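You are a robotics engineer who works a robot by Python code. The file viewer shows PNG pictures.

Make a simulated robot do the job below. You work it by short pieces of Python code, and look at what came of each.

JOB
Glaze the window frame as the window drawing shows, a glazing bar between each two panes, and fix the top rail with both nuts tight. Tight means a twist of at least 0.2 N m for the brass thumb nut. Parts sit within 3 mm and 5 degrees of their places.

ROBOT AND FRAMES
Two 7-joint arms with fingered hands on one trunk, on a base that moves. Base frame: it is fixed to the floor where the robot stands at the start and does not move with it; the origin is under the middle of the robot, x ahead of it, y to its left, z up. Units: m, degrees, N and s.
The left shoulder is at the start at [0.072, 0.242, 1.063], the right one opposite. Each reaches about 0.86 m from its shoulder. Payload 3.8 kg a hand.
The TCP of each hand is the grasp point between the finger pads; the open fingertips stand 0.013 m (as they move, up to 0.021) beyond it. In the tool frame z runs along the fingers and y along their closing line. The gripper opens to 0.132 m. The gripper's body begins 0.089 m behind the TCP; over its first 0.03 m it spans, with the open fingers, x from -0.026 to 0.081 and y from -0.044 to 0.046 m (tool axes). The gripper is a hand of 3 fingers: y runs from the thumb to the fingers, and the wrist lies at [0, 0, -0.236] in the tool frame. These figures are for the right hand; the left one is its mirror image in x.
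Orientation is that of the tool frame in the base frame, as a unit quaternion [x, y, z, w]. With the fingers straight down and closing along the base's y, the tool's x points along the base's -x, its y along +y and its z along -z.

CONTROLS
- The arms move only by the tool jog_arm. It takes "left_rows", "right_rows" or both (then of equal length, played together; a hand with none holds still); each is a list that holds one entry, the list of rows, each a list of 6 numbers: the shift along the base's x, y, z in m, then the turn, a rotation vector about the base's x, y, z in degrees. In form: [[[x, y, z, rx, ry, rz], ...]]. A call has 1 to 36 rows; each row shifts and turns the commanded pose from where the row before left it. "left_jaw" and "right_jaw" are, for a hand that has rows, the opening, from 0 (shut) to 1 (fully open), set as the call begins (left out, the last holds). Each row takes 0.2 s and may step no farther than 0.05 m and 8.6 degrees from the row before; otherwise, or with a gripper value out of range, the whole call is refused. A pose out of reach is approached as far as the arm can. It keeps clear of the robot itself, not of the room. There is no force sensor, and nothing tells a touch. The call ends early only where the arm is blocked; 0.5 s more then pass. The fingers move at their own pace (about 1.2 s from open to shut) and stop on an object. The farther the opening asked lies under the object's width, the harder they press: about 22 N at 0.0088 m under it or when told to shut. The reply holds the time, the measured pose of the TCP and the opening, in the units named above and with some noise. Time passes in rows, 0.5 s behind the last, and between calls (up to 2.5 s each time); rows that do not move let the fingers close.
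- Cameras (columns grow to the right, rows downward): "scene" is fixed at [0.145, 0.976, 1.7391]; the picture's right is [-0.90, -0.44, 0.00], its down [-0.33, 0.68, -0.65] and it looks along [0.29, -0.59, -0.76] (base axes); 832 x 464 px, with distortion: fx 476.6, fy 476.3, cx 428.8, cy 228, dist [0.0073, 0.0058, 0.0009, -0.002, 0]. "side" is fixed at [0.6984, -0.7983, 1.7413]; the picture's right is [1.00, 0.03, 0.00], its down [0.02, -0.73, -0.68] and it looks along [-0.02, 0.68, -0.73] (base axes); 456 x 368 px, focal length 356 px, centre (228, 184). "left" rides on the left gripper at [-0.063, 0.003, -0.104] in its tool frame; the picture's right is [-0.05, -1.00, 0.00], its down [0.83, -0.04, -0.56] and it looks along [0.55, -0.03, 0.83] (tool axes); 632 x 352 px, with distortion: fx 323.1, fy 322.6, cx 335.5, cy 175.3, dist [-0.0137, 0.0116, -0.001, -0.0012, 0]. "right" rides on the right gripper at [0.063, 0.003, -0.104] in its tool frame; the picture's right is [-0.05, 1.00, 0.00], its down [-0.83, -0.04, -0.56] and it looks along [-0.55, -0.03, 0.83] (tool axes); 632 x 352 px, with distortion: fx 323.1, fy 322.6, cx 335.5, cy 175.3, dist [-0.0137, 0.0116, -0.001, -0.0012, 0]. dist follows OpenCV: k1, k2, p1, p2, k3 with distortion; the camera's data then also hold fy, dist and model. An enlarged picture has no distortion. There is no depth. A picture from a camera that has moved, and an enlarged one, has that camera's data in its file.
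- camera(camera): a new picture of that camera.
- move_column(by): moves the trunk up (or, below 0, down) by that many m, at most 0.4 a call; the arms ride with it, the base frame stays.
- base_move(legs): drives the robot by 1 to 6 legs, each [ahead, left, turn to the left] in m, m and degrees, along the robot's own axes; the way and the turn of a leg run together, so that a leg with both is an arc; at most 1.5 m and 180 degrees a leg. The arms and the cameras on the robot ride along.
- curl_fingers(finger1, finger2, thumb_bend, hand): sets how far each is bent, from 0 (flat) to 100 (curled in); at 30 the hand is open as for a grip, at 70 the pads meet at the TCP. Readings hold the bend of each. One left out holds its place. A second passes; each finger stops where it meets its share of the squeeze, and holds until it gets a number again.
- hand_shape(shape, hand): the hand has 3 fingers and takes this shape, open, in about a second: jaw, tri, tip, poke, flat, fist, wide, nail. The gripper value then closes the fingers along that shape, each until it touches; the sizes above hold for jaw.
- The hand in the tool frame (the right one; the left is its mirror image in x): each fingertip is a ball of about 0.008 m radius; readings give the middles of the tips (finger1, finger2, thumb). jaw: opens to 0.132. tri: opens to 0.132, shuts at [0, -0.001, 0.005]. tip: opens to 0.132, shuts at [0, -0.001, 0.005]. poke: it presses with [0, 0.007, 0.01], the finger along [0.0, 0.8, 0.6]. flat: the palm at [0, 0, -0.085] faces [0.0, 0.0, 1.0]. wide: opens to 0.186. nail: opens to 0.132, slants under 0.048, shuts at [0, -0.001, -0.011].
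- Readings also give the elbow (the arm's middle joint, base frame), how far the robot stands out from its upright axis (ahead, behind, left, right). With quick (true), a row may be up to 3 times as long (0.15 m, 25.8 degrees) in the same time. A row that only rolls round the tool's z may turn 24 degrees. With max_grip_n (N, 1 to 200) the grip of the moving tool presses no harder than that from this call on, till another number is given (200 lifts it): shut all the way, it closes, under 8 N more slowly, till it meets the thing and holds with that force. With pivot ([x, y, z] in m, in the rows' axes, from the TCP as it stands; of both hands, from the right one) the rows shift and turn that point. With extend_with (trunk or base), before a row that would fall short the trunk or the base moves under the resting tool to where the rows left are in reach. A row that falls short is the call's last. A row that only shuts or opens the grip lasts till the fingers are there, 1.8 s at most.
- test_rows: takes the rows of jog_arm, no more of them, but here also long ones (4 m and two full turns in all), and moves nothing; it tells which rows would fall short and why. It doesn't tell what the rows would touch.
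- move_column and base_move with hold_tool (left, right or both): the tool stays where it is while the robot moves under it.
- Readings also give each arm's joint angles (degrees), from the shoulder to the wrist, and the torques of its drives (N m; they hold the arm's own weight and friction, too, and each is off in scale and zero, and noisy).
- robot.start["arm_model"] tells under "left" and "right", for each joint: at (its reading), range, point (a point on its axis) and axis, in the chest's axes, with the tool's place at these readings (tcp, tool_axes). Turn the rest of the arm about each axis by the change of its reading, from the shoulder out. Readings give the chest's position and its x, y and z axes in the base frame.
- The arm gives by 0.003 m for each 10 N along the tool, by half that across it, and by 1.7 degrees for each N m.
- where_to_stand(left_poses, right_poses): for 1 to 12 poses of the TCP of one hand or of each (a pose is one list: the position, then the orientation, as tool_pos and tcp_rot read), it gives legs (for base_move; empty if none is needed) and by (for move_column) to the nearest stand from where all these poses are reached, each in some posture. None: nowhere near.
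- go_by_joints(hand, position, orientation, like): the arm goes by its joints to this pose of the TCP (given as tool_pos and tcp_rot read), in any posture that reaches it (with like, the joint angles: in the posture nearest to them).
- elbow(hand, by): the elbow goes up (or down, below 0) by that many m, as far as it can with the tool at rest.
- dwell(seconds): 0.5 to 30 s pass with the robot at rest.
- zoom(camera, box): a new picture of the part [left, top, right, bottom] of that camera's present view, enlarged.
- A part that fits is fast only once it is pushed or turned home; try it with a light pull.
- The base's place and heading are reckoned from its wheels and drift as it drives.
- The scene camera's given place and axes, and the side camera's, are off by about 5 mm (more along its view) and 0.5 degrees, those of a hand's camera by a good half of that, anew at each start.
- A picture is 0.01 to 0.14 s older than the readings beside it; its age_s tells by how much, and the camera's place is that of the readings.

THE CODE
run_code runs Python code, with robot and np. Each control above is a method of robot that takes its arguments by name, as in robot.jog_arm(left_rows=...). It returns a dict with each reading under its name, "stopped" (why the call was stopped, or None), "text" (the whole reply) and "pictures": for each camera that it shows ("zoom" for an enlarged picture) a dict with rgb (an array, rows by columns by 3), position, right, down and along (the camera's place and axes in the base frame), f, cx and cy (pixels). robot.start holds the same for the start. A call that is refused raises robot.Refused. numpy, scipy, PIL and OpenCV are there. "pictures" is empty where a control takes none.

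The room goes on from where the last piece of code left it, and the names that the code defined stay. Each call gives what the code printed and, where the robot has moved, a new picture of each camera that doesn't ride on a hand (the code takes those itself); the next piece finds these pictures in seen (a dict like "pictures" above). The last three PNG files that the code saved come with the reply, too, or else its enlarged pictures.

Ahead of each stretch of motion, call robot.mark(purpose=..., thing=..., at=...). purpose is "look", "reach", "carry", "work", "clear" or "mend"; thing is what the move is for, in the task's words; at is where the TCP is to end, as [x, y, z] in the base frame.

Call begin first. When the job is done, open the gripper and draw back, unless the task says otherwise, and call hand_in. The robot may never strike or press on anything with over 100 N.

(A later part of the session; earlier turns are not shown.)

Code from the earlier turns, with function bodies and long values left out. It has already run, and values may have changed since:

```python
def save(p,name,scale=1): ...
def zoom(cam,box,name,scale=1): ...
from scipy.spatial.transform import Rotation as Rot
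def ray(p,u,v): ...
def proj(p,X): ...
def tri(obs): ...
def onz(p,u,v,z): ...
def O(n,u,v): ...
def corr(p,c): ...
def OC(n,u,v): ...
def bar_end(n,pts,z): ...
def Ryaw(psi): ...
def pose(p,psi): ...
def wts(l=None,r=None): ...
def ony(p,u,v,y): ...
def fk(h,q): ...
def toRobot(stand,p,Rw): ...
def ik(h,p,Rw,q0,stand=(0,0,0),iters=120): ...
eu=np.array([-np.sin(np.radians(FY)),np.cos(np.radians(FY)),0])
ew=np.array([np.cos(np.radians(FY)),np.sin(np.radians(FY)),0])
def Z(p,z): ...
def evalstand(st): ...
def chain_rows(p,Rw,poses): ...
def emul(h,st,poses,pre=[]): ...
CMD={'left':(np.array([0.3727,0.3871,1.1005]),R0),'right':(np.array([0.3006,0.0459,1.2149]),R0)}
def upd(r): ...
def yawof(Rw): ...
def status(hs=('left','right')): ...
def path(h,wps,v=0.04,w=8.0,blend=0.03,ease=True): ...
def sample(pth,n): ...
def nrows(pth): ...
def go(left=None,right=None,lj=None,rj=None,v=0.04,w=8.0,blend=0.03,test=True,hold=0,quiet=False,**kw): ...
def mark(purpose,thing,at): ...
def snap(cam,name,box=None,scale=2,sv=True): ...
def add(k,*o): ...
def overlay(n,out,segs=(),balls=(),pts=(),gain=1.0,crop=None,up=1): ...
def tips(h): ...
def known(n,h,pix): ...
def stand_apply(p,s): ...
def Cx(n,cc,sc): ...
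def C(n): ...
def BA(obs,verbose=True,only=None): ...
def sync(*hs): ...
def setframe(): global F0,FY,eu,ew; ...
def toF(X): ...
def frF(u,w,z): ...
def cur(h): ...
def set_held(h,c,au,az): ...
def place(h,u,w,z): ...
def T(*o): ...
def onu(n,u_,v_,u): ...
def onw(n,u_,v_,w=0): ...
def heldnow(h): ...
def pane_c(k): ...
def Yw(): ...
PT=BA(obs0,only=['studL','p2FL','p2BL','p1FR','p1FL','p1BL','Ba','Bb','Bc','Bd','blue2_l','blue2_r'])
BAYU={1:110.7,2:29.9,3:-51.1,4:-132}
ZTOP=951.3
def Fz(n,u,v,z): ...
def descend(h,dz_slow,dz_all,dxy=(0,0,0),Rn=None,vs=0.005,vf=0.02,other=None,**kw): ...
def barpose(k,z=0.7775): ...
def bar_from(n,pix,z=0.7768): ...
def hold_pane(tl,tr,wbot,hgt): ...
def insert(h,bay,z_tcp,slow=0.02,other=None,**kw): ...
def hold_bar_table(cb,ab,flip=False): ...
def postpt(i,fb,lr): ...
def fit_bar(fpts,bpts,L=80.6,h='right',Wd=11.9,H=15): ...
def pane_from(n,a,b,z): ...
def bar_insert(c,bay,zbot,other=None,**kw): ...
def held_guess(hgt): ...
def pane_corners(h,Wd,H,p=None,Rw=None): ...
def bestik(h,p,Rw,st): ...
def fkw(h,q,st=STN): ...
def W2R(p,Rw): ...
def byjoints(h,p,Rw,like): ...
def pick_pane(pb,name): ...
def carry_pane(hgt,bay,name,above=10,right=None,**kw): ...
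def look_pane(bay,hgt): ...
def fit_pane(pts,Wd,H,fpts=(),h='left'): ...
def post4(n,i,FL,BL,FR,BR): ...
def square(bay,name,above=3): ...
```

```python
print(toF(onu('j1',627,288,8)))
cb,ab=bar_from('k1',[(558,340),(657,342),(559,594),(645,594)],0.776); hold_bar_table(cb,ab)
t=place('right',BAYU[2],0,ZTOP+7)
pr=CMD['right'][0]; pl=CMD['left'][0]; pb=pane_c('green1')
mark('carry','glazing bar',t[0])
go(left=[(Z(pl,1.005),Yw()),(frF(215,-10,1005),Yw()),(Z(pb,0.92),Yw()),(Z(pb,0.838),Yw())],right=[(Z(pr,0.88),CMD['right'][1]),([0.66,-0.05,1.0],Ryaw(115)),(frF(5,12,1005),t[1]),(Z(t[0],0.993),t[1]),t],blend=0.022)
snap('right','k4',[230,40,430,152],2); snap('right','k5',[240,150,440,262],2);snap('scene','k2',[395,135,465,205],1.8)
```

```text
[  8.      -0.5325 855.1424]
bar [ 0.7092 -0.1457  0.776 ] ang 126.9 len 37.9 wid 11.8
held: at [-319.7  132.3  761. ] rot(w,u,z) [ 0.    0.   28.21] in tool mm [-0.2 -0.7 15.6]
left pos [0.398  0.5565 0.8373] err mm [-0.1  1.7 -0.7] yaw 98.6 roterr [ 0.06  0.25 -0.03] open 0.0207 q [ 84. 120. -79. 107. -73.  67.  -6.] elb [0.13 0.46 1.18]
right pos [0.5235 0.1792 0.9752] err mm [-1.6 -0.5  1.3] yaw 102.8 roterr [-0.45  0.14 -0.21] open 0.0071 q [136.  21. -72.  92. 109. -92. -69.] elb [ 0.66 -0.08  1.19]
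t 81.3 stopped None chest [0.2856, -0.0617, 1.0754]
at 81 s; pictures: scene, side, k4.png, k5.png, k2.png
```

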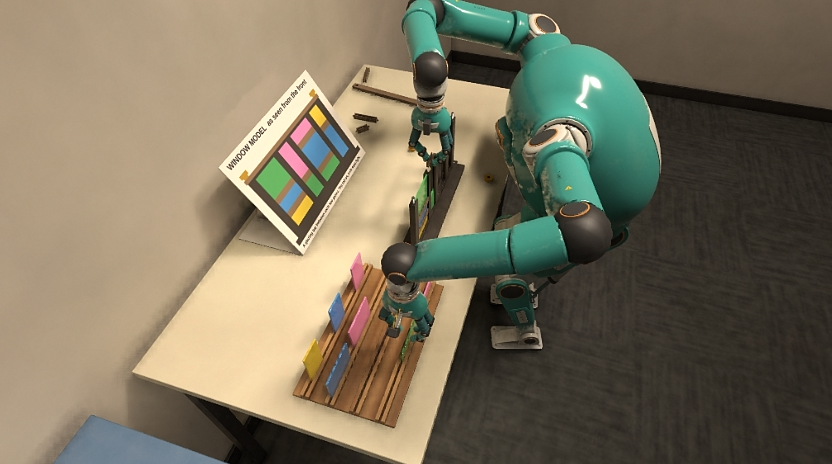

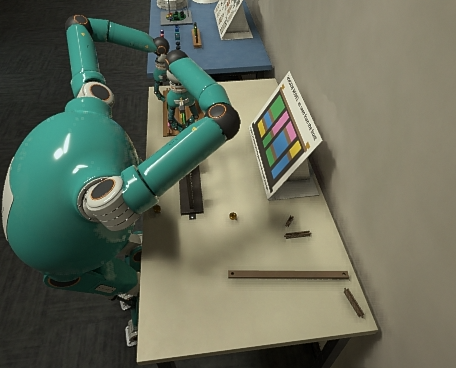

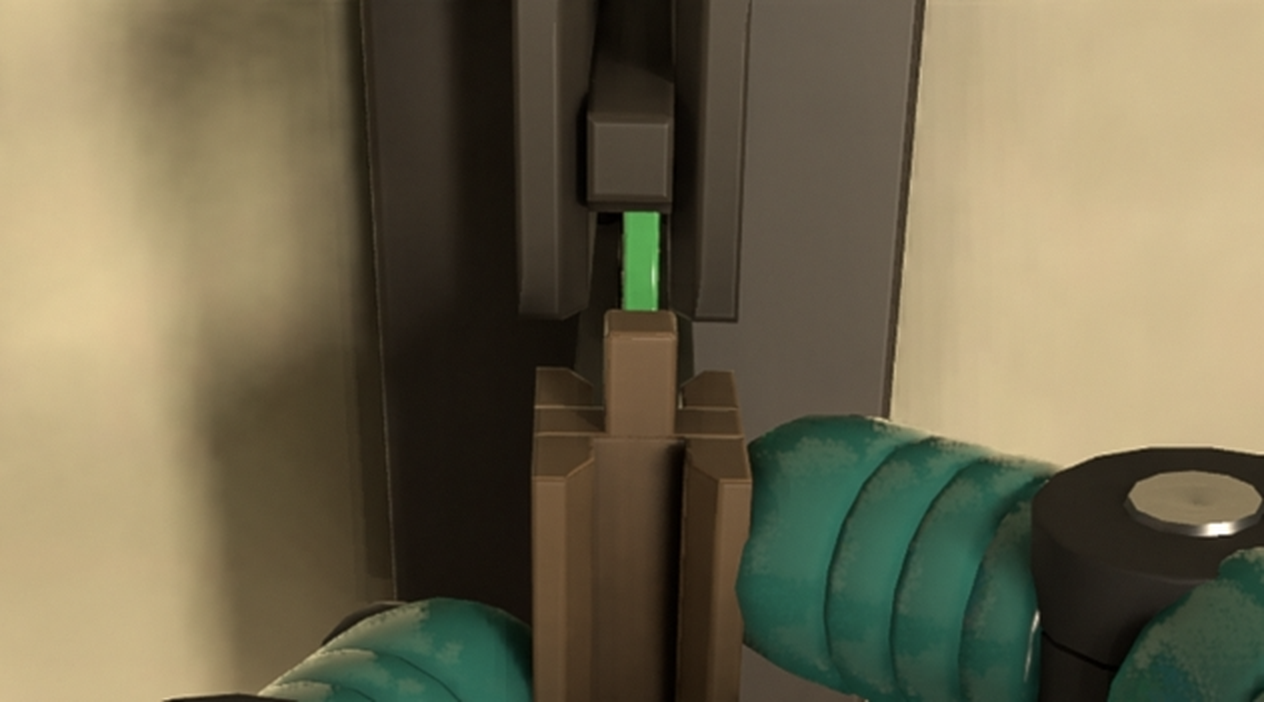

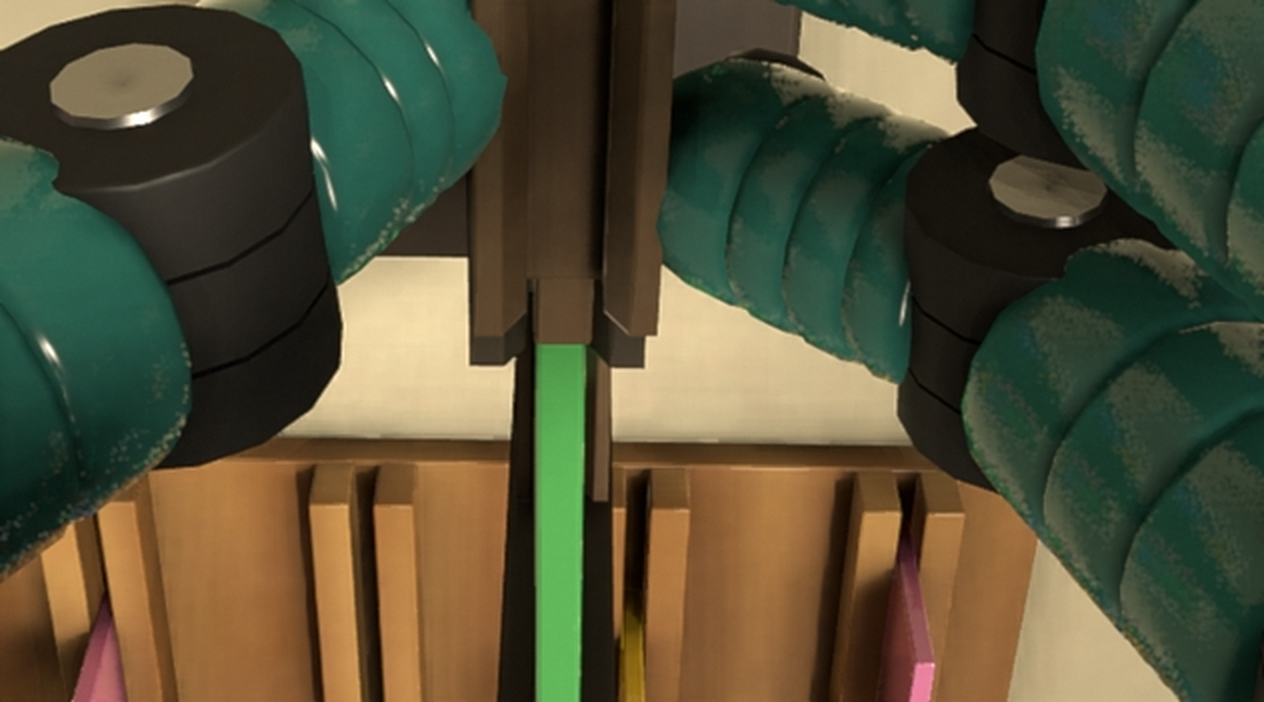

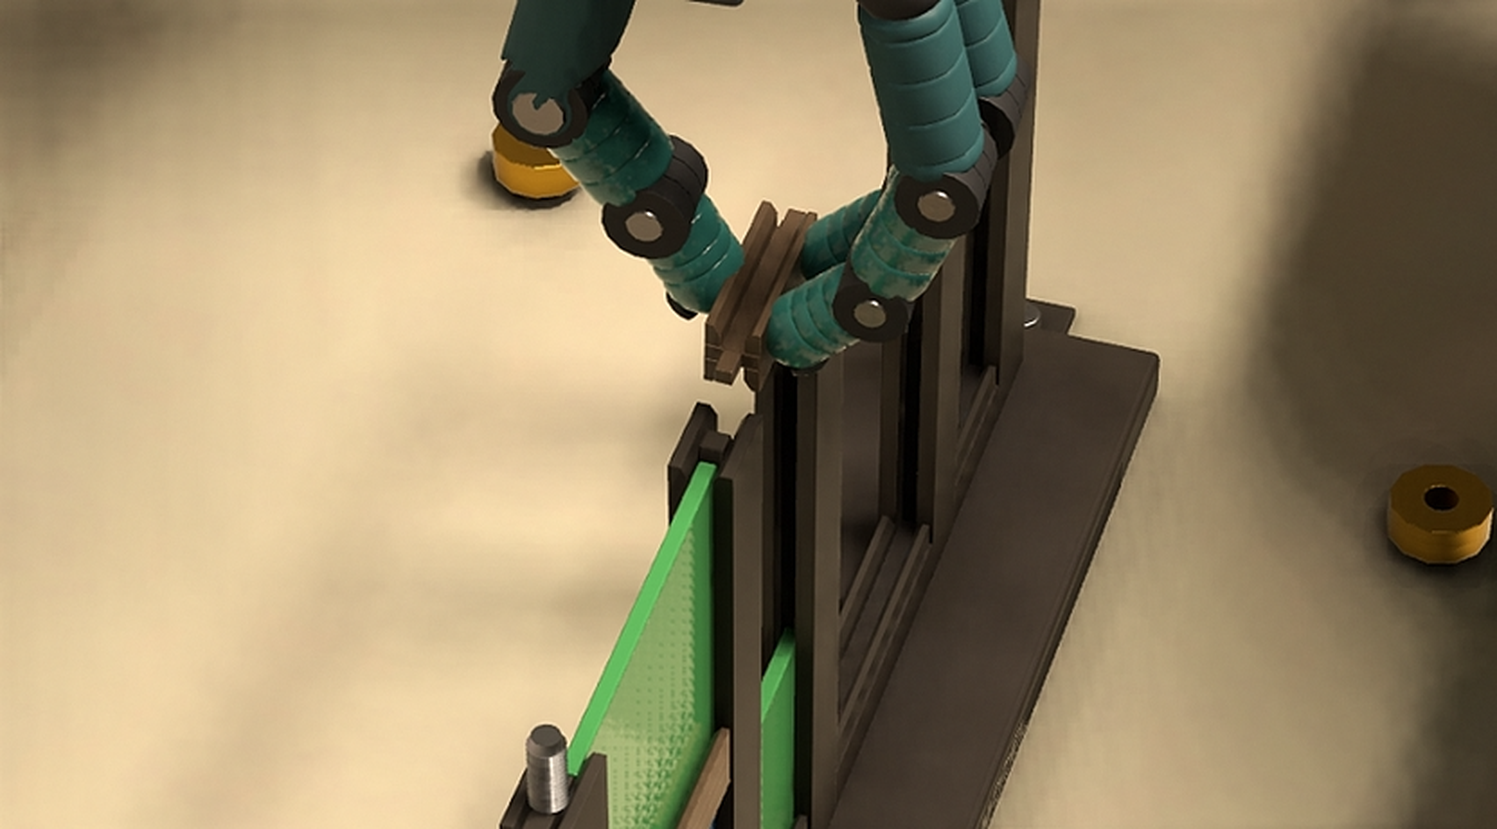

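```python
fp=[('k4',520,316,postpt(3,'B','L')),('k4',739,319,postpt(3,'F','L')),('k5',470,364,postpt(2,'B','L')),('k5',643,367,postpt(2,'F','L'))]
bp=[('k4',532,479,(-1,1,1)),('k4',752,481,(-1,-1,1)),('k4',537,368,(-1,1,0)),('k4',735,372,(-1,-1,0)),('k5',473,335,(1,1,1)),('k5',657,335,(1,-1,1))]
kp=[('k2',762,201,(-1,1,1)),('k2',817,213,(-1,-1,1)),('k2',706,316,(1,1,1)),('k2',705,378,(1,1,0))]
for L in (38.0,38.6): c=fit_bar(fp,bp+kp,L=L)
print([Fz(*a[:3],ZTOP/1e3) for a in fp])
print('green2 top',toF(onw('k2',787,634,0)))
snap('left','k6',[170,0,520,280],2)
```

```text
cam shift [-0.6  0.  -1.9] rms 0.69
bar bottom centre [ 29.73  -0.36 958.69] rot(w,u,z) [-1.3  -1.68 -0.46] in tool [-0.1 -2.6 14.6]
cam shift [-0.5 -0.3 -1.4] rms 0.72
bar bottom centre [ 29.8   -0.35 958.59] rot(w,u,z) [-1.75 -1.75 -0.47] in tool [-0.5 -2.7 15.2]
[array([ 10.6401,   7.5331, 951.3   ]), array([ 10.5352,  -6.4278, 951.3   ]), array([ 71.1342,   7.6023, 951.3   ]), array([ 71.1622,  -6.3104, 951.3   ])]
green2 top [  8.6767  -0.     847.7814]
at 81 s; pictures: k6.png
```

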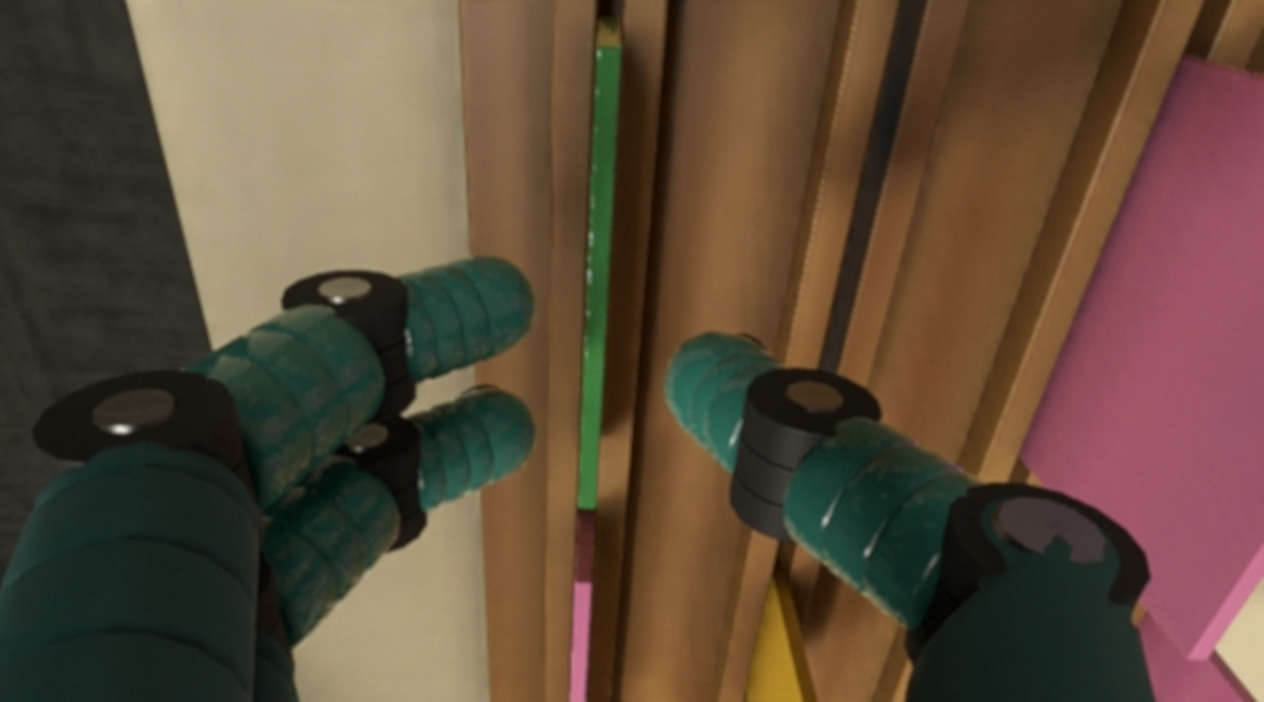

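```python
mark('carry','glazing bar',Z(CMD['right'][0],0.88))
Rn=Rot.from_rotvec(ew*np.radians(1.2))*CMD['right'][1]
descend('right',0.025,0.025,dxy=ew*0.0003-eu*0.0002,Rn=Rn,vs=0.005)
snap('right','k4',[180,0,500,250],2);snap('scene','k2',[395,140,465,210],1.8)
```

```text
right pos [0.5256 0.1793 0.949 ] err mm [2.3 0.5 0.2] yaw 102.9 roterr [ 0.1  -0.04  0.16] open 0.0071 q [133.  21. -74.  95. 106. -90. -68.] elb [ 0.67 -0.08  1.18]
t 82.8 stopped None chest [0.2856, -0.0616, 1.0753]
[12.77, 3.92, 6.39, -1.24, -0.08, -0.16, 0.04]
at 83 s; pictures: scene, side, k4.png, k2.png
```

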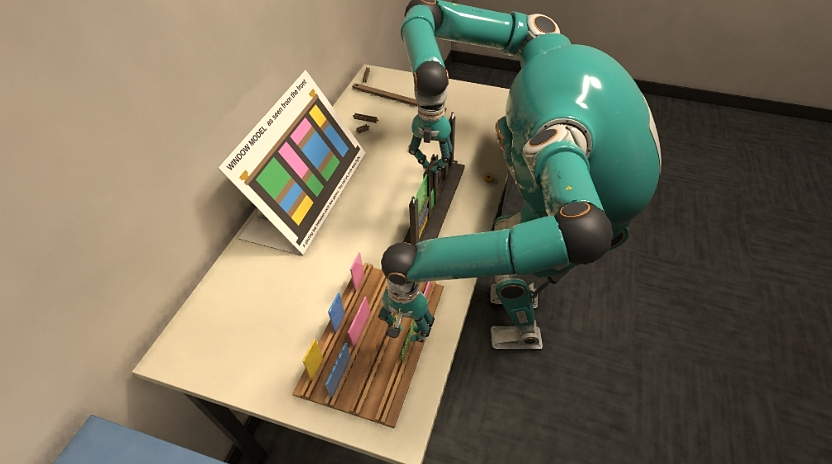

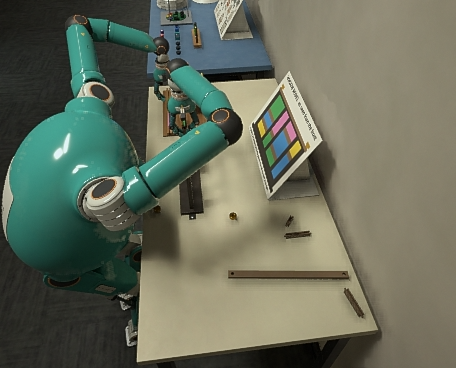

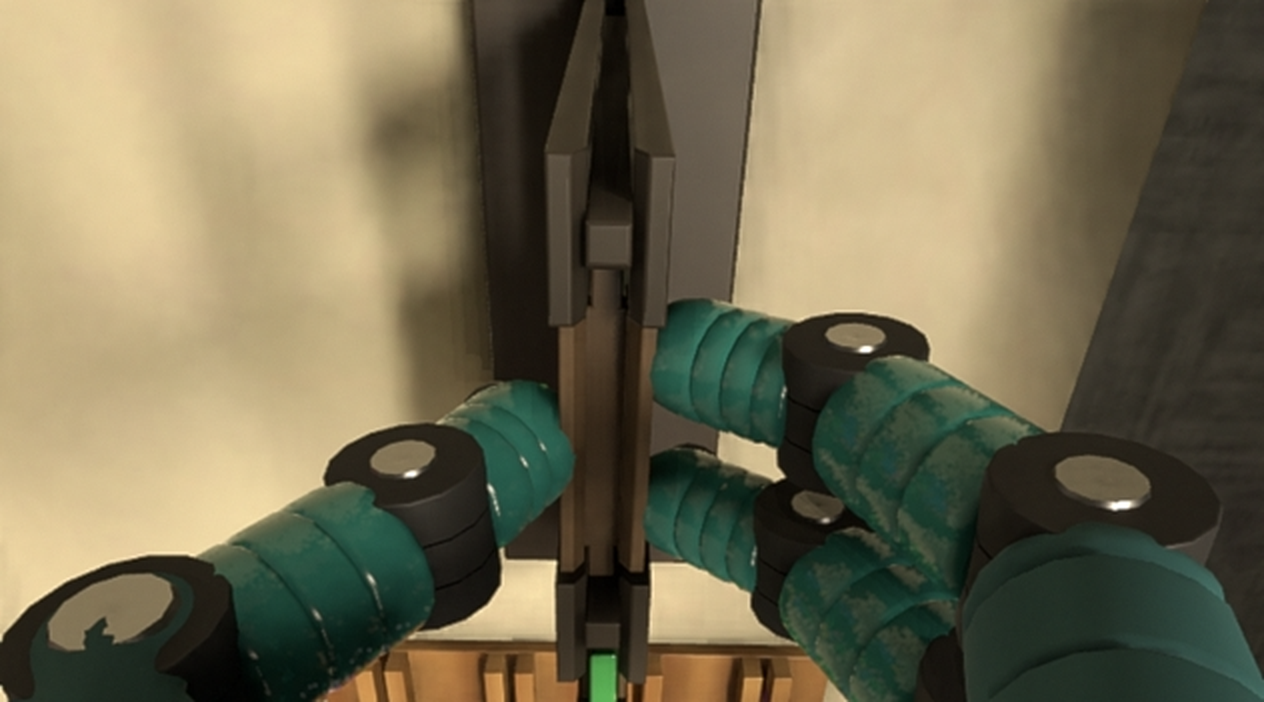

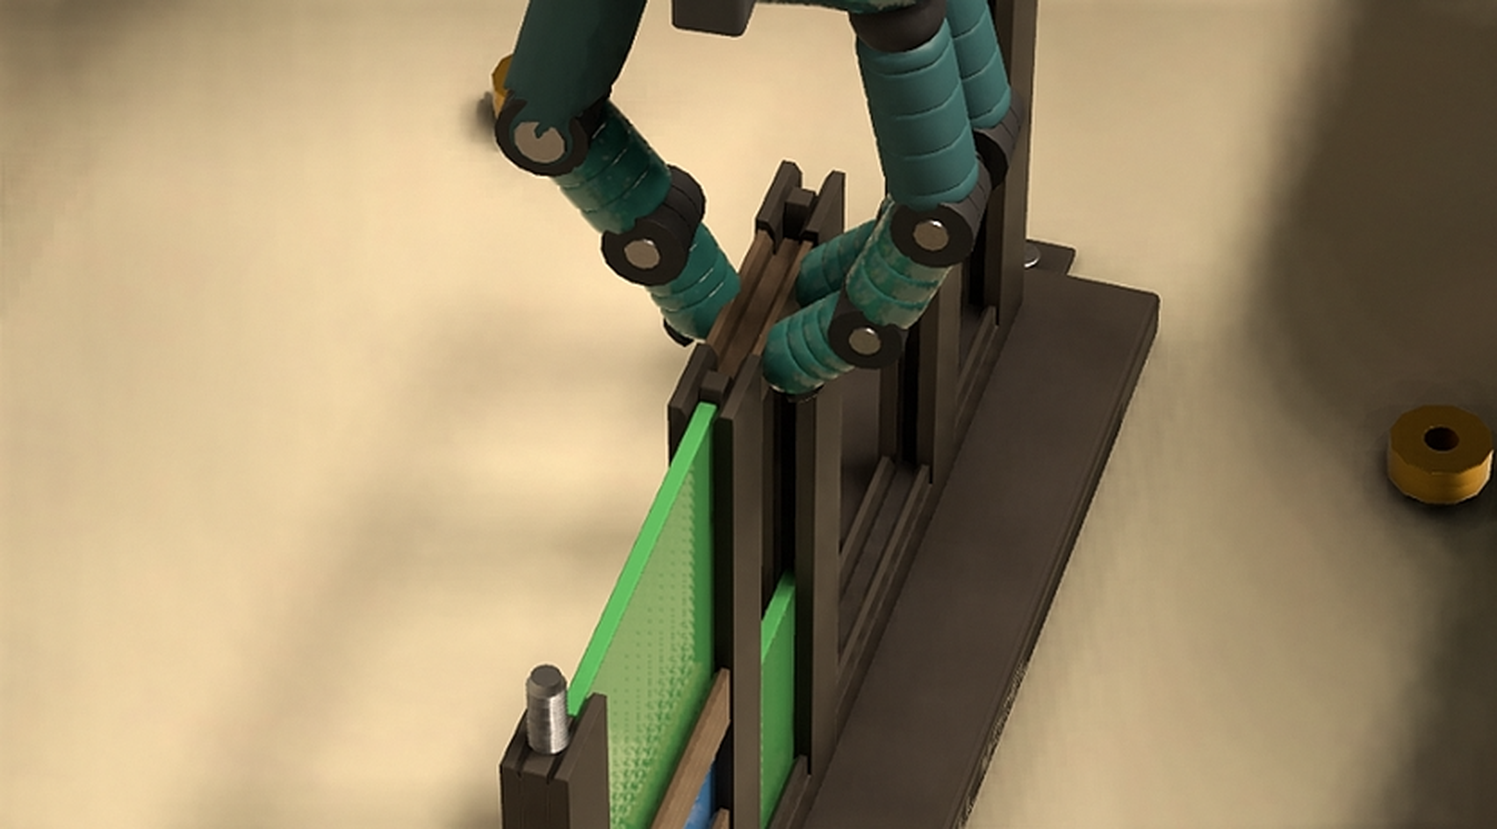

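```python
pb,ap=pane_from('k6',(609,46),(587,508),0.8078); sync('left')
mark('carry','glazing bar',Z(CMD['right'][0],0.88))
go(right=[(Z(CMD['right'][0],0.879),CMD['right'][1])],left=[(Z(pb,0.8003),Yw())],v=0.016)
mark('clear','glazing bar',CMD['right'][0])
go(right=[],left=[],rj=0.22,lj=0,max_grip_n=14)
snap('scene','k2',[395,160,465,230],1.8); snap('left','k6',[170,0,520,280],2)
```

```text
pane [0.3968 0.5544 0.8078] len 92.9 ang 98.7
left pos [0.3967 0.5547 0.801 ] err mm [-0.1  0.3  0.7] yaw 98.6 roterr [ 0.06  0.25 -0.03] open 0.0207 q [ 81. 118. -82. 108. -75.  61.  -5.] elb [0.14 0.47 1.18]
right pos [0.525  0.1782 0.8802] err mm [ 1.7 -0.6  1.2] yaw 102.9 roterr [ 0.12 -0.2   0.16] open 0.0071 q [128.  20. -80.  98. 100. -84. -66.] elb [ 0.68 -0.07  1.14]
t 84.4 stopped None chest [0.2861, -0.0623, 1.0743]
left pos [0.397  0.5547 0.8012] err mm [0.2 0.3 0.9] yaw 98.6 roterr [ 0.07  0.09 -0.03] open 0.0 q [ 81. 118. -82. 108. -75.  61.  -5.] elb [0.14 0.47 1.18]
right pos [0.5252 0.1782 0.8803] err mm [ 1.9 -0.6  1.3] yaw 102.9 roterr [ 0.12 -0.2   0.16] open 0.0288 q [128.  20. -80.  98. 100. -84. -66.] elb [ 0.68 -0.07  1.14]
t 85.9 stopped None chest [0.2863, -0.0623, 1.0742]
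at 86 s; pictures: scene, side, k2.png, k6.png
```

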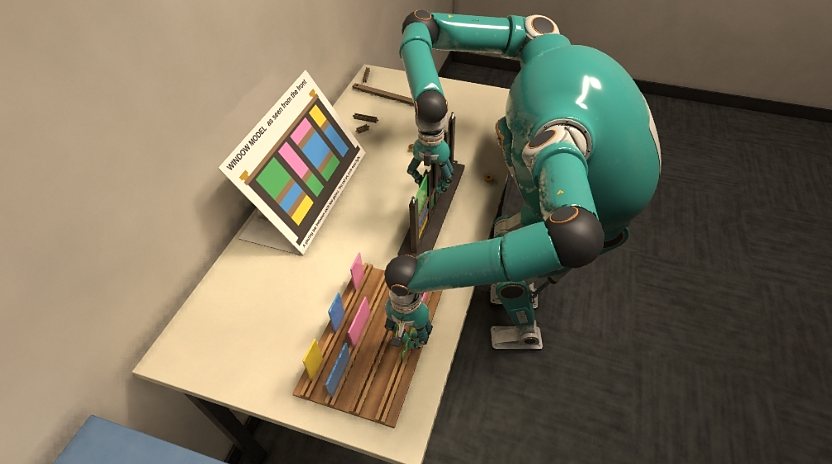

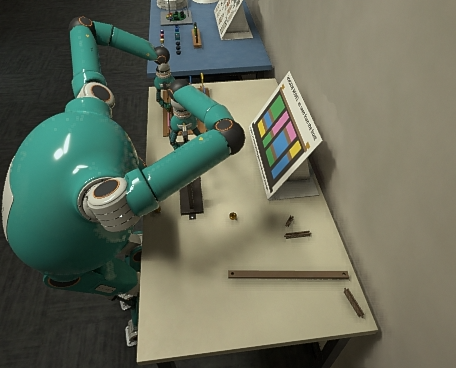

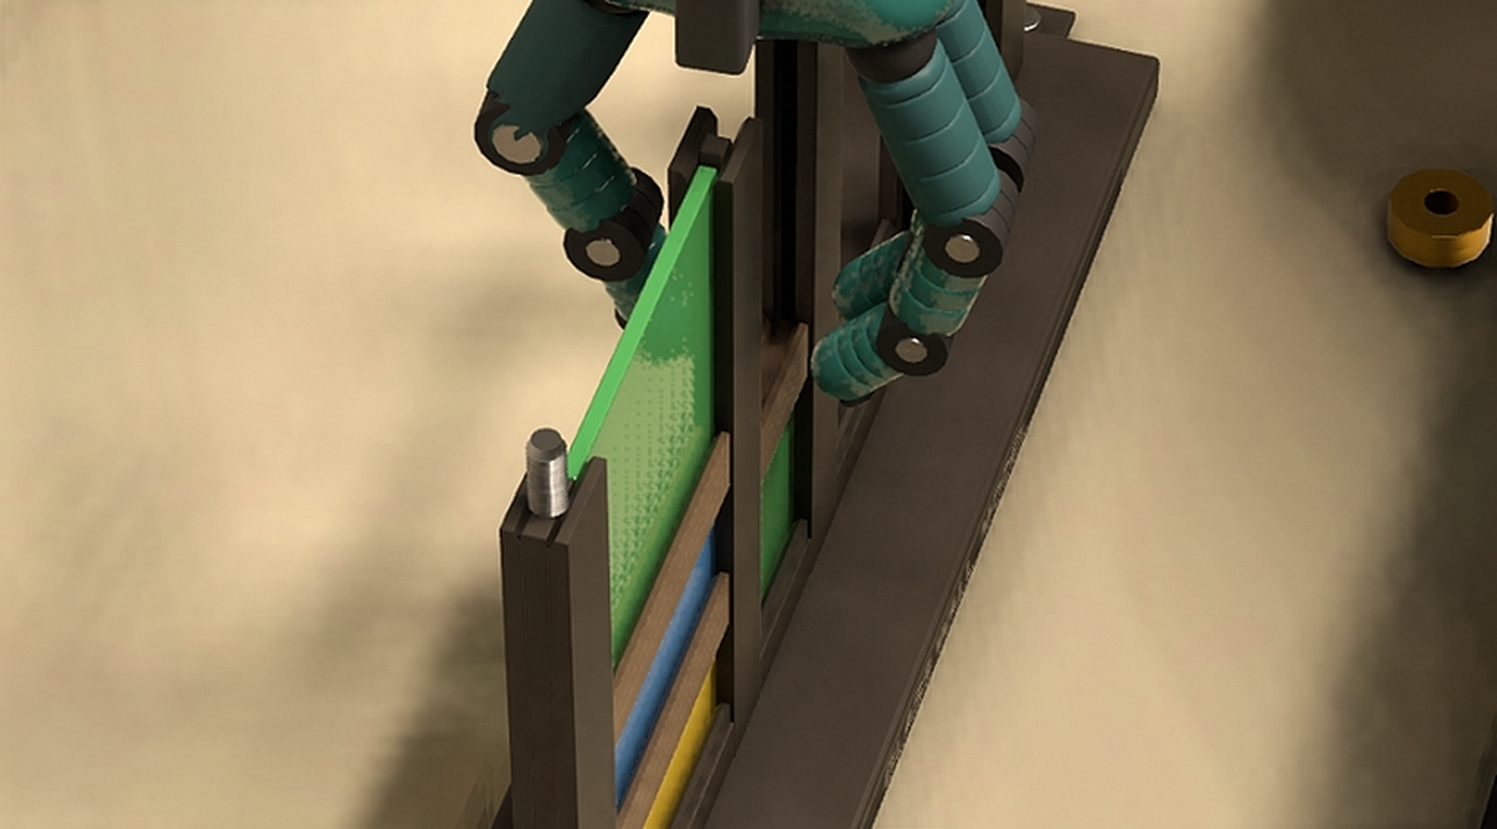

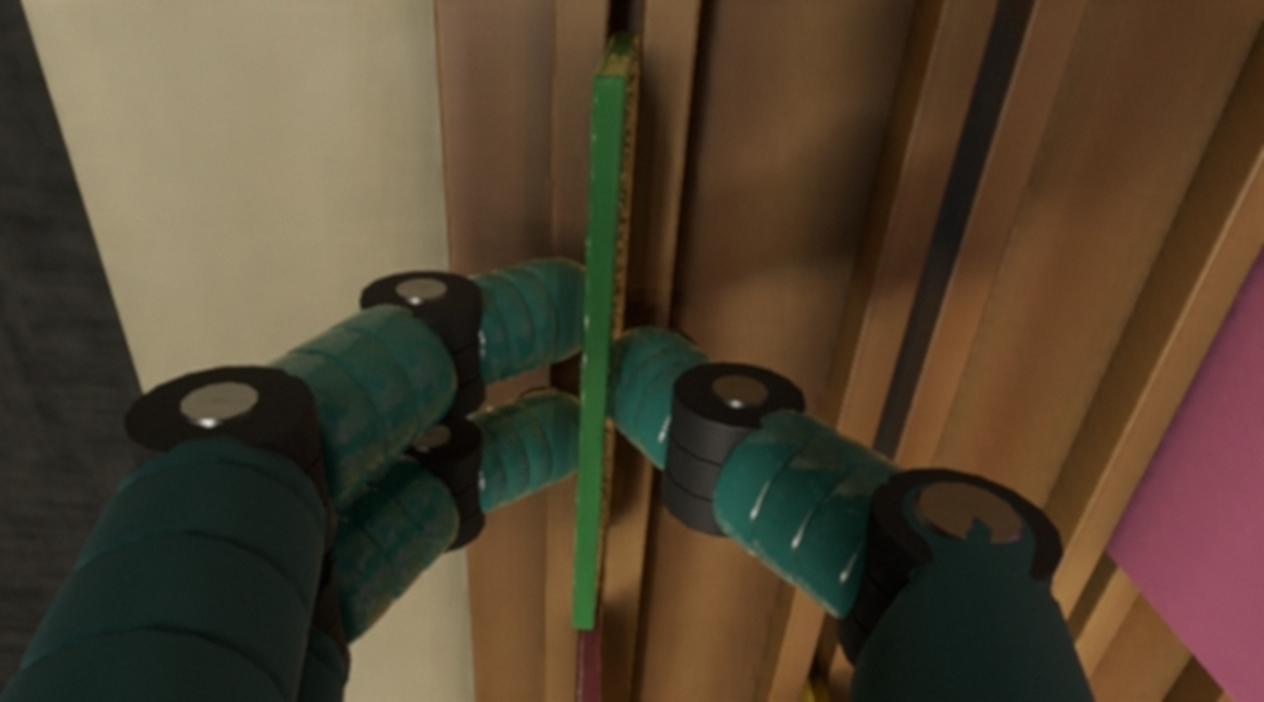

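```python
print('S1 top',toF(onu('k2',807,325,10.7)))
cS2=np.mean([PT['S2'+a] for a in 'abcd'],0); d=PT['S2a']+PT['S2c']-PT['S2b']-PT['S2d']; aS2=np.degrees(np.arctan2(d[1],d[0])); print(cS2,aS2)
pr=CMD['right'][0]
carry_pane(39,3,'green pane',right=[(Z(pr,0.995),CMD['right'][1]),([0.72,-0.02,0.99],Ryaw(80)),(Z(cS2-[0.01,0.01,0],0.87),Ryaw(aS2)),(Z(cS2,0.812),Ryaw(aS2))])
snap('left','j1',[200,0,480,260],2); snap('left','j4',[240,0,440,112],2); snap('side','j3',[162,115,212,165],2.5)
```

```text
S1 top [ 10.7    -5.251 855.289]
[ 0.892  -0.0629  0.7769] 60.31077716138911
left pos [0.5374 0.0993 0.9915] err mm [-0.6 -0.6 -0.8] yaw 98.7 roterr [ 0.13 -0.24  0.05] open 0.0 q [123.  54. -60. 125. -64.  99.  90.] elb [0.47 0.39 1.17]
right pos [ 0.895  -0.0642  0.812 ] err mm [ 3.  -1.3 -0. ] yaw 60.4 roterr [-0.06  0.1   0.08] open 0.0288 q [107.  60. -81.  80.  94. -81. -86.] elb [ 0.74 -0.31  1.09]
t 90.0 stopped None chest [0.2849, -0.0614, 1.0749]
at 90 s; pictures: scene, side, j1.png, j4.png, j3.png
```

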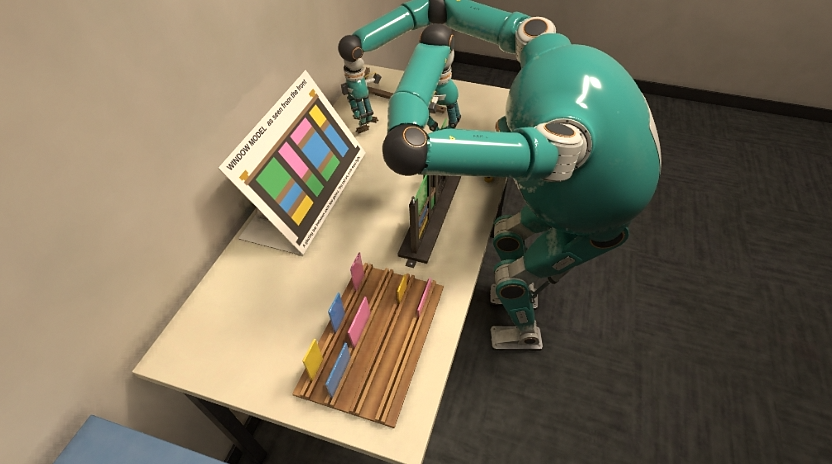

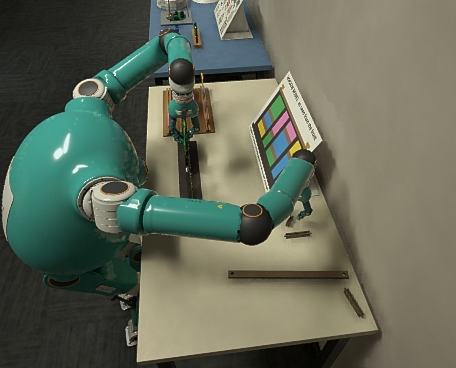

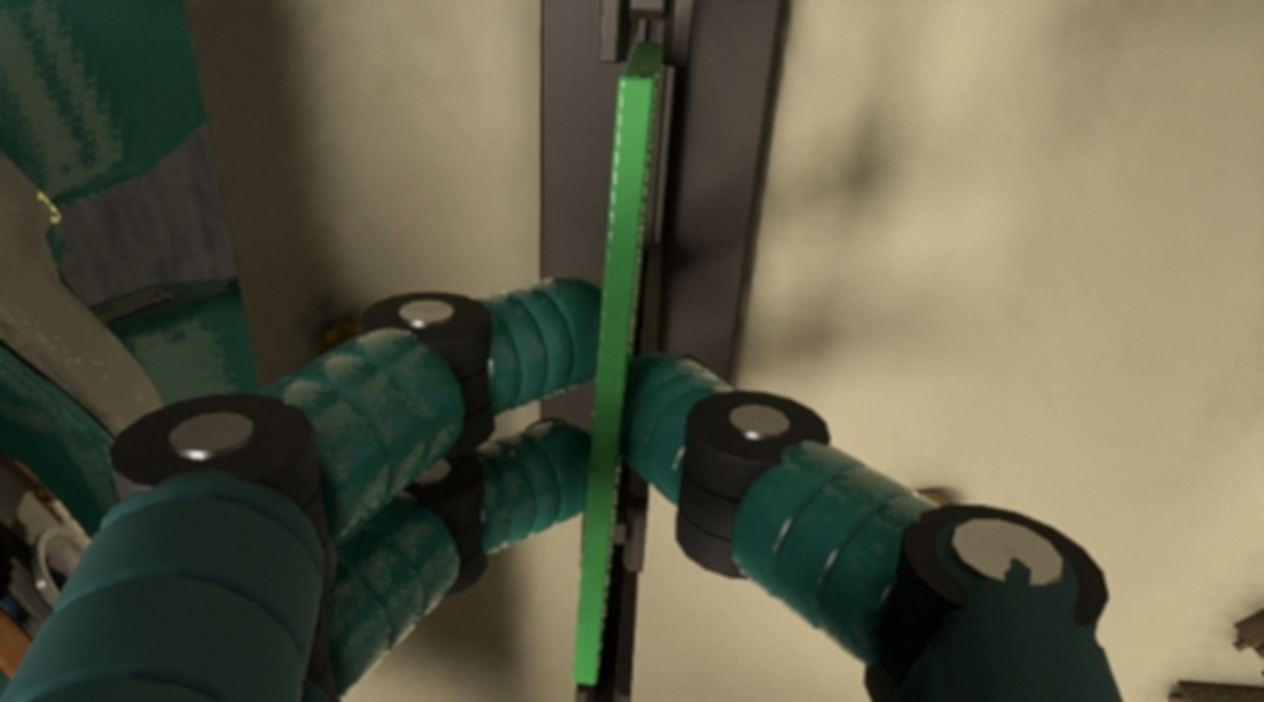

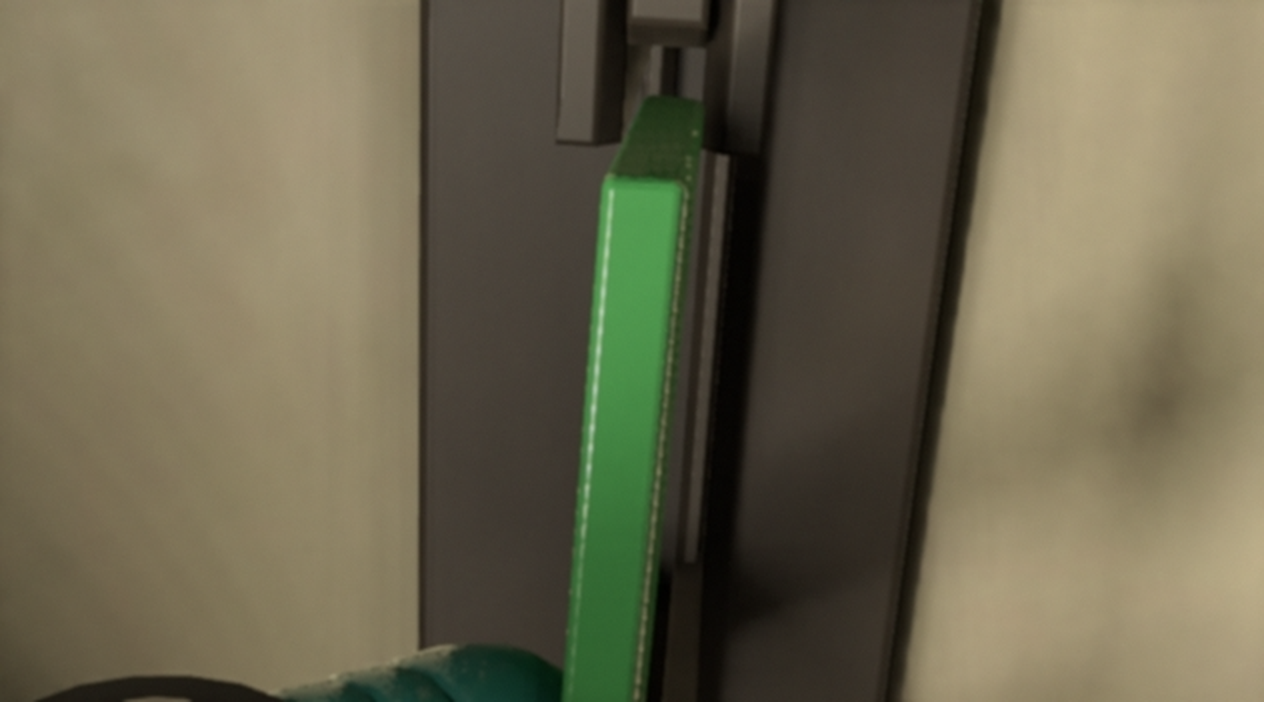

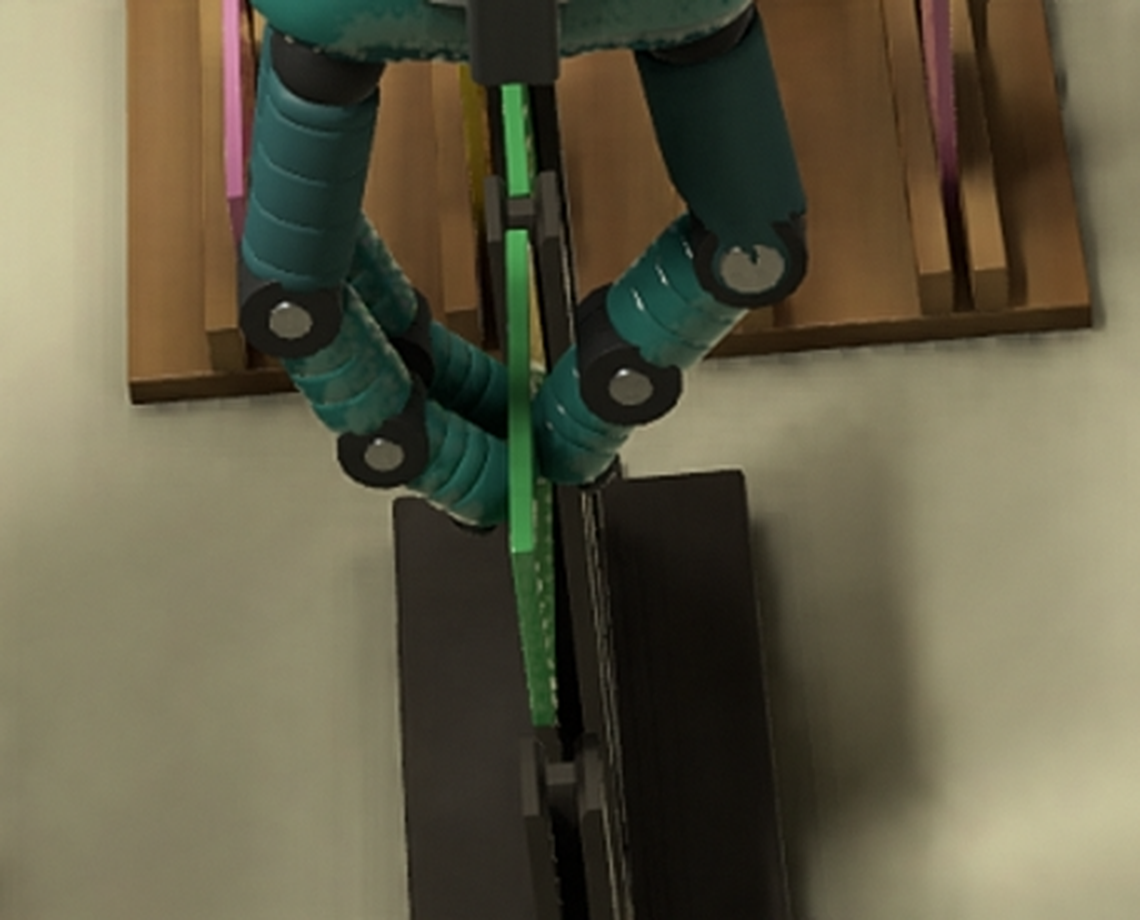

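```python
c=fit_pane([('j4',673,98,(1,0)),('j4',644,179,(1,1)),('j1',585,684,(-1,1)),('j3',517,231,(1,1)),('j3',521,550,(-1,1)),('j3',543,725,(-1,0))],92,39,post4('j4',3,None,None,(557,142),(762,151))+post4('j1',4,None,(645,511),None,(641,571)))
print(toF(onu('j3',562,774,-102.1)))
snap('right','k1',[170,0,510,240],2)
```

```text
cam shift [ 0.4  0.5 -2.8] rms 2.5 bottom centre [-51.71  -0.63 958.38] +-u 0.16 rot(w,u,z) [-1.8  -0.51 -1.59] in tool [ 0.2 -1.9 33.1]
[-102.1       0.23    951.9432]
at 90 s; pictures: k1.png
```

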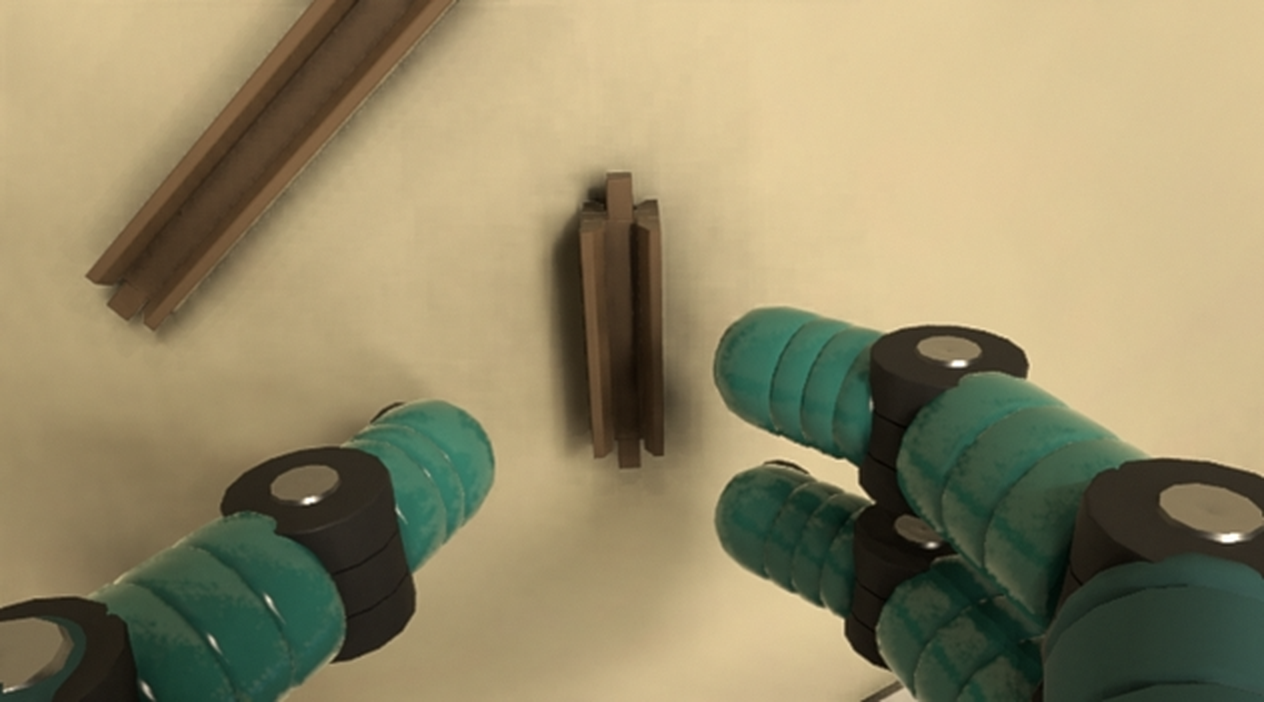

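```python
pp=[('j4',673,98,(1,0)),('j4',644,179,(1,1)),('j1',585,684,(-1,1)),('j3',517,231,(1,1)),('j3',521,550,(-1,1)),('j3',543,725,(-1,0))]
c=fit_pane(pp,92,39,post4('j4',3,None,None,(557,142),(762,151)))
c=fit_pane(pp,92,39)
print(Fz('j4',557,142,ZTOP/1e3),Fz('j4',762,151,ZTOP/1e3),Fz('j1',645,511,ZTOP/1e3),Fz('j1',641,571,ZTOP/1e3))
snap('left','j5',[250,150,450,262],2)
```

```text
cam shift [ 0.7  0.5 -1.3] rms 0.51 bottom centre [-52.21  -0.68 959.05] +-u 0.18 rot(w,u,z) [-1.95 -0.64 -1.74] in tool [ 0.7 -1.8 32.4]
cam shift [ 0.8 -0.5 -0.5] rms 0.36 bottom centre [-53.45  -0.79 960.02] +-u 1.06 rot(w,u,z) [-2.05 -0.53 -1.64] in tool [ 1.9 -1.6 31.4]
[-11.1383  -8.0291 951.3   ] [-10.8165   5.8793 951.3   ] [-97.7699   5.4049 951.3   ] [-114.3795    5.702   951.3   ]
at 90 s; pictures: j5.png
```

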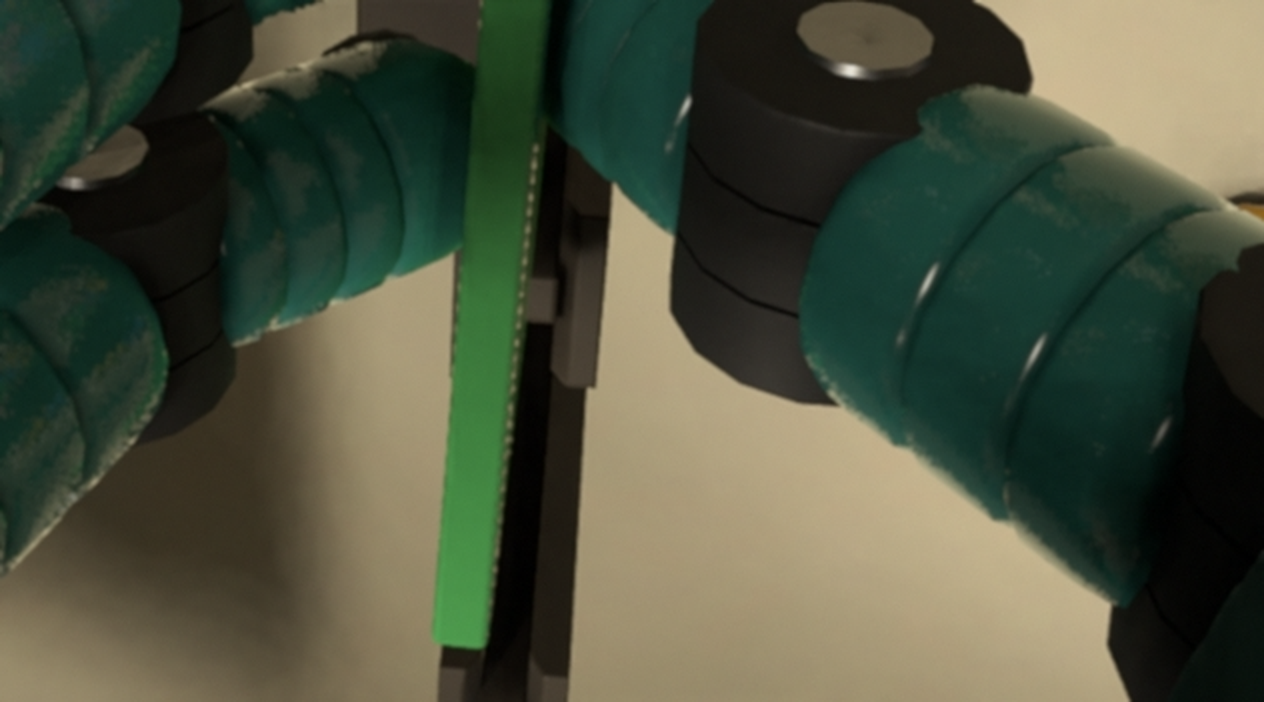

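```python
pp[2]=('j5',460,646,(-1,1))
c=fit_pane(pp,92,39,post4('j4',3,None,None,(557,142),(762,151))+post4('j5',4,None,(608,216),None,(596,386)))
cb,ab=bar_from('k1',[(580,234),(661,230),(595,457),(664,455)],0.7765); sync('right')
def square(bay,name,above=3,**kw):
    CMD['left']=cur('left'); t=place('left',BAYU[bay],0,ZTOP+above); mark('carry',name,t[0]); go(left=[t],v=0.012,w=2.5,**kw)
square(3,'green pane',right=[(Z(cb,0.7765),Ryaw(ab))])
def look2(box):
    snap('left','j4',[240,0,440,112],2); snap('left','j5',[250,150,450,262],2); snap('side','j3',box,2.5)
look2([162,115,212,165])
```

```text
cam shift [ 0.6  0.4 -1.4] rms 0.57 bottom centre [-52.11  -0.66 958.92] +-u 0.16 rot(w,u,z) [-1.9  -0.62 -1.72] in tool [ 0.6 -1.8 32.5]
bar [ 0.8909 -0.0642  0.7765] ang 60.0 len 37.9 wid 11.7
left pos [0.5361 0.0995 0.9876] err mm [-2.3  0.1  0.7] yaw 100.3 roterr [ 0.1   0.39 -0.3 ] open 0.0 q [124.  52. -61. 124. -64. 100.  91.] elb [0.47 0.38 1.17]
right pos [ 0.8897 -0.0647  0.7771] err mm [-1.2 -0.4  0.6] yaw 60.4 roterr [0.  0.  0.4] open 0.0288 q [103.  59. -81.  80.  92. -78. -85.] elb [ 0.74 -0.31  1.07]
t 91.2 stopped None chest [0.285, -0.0616, 1.0749]
at 91 s; pictures: scene, side, j4.png, j5.png, j3.png
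```

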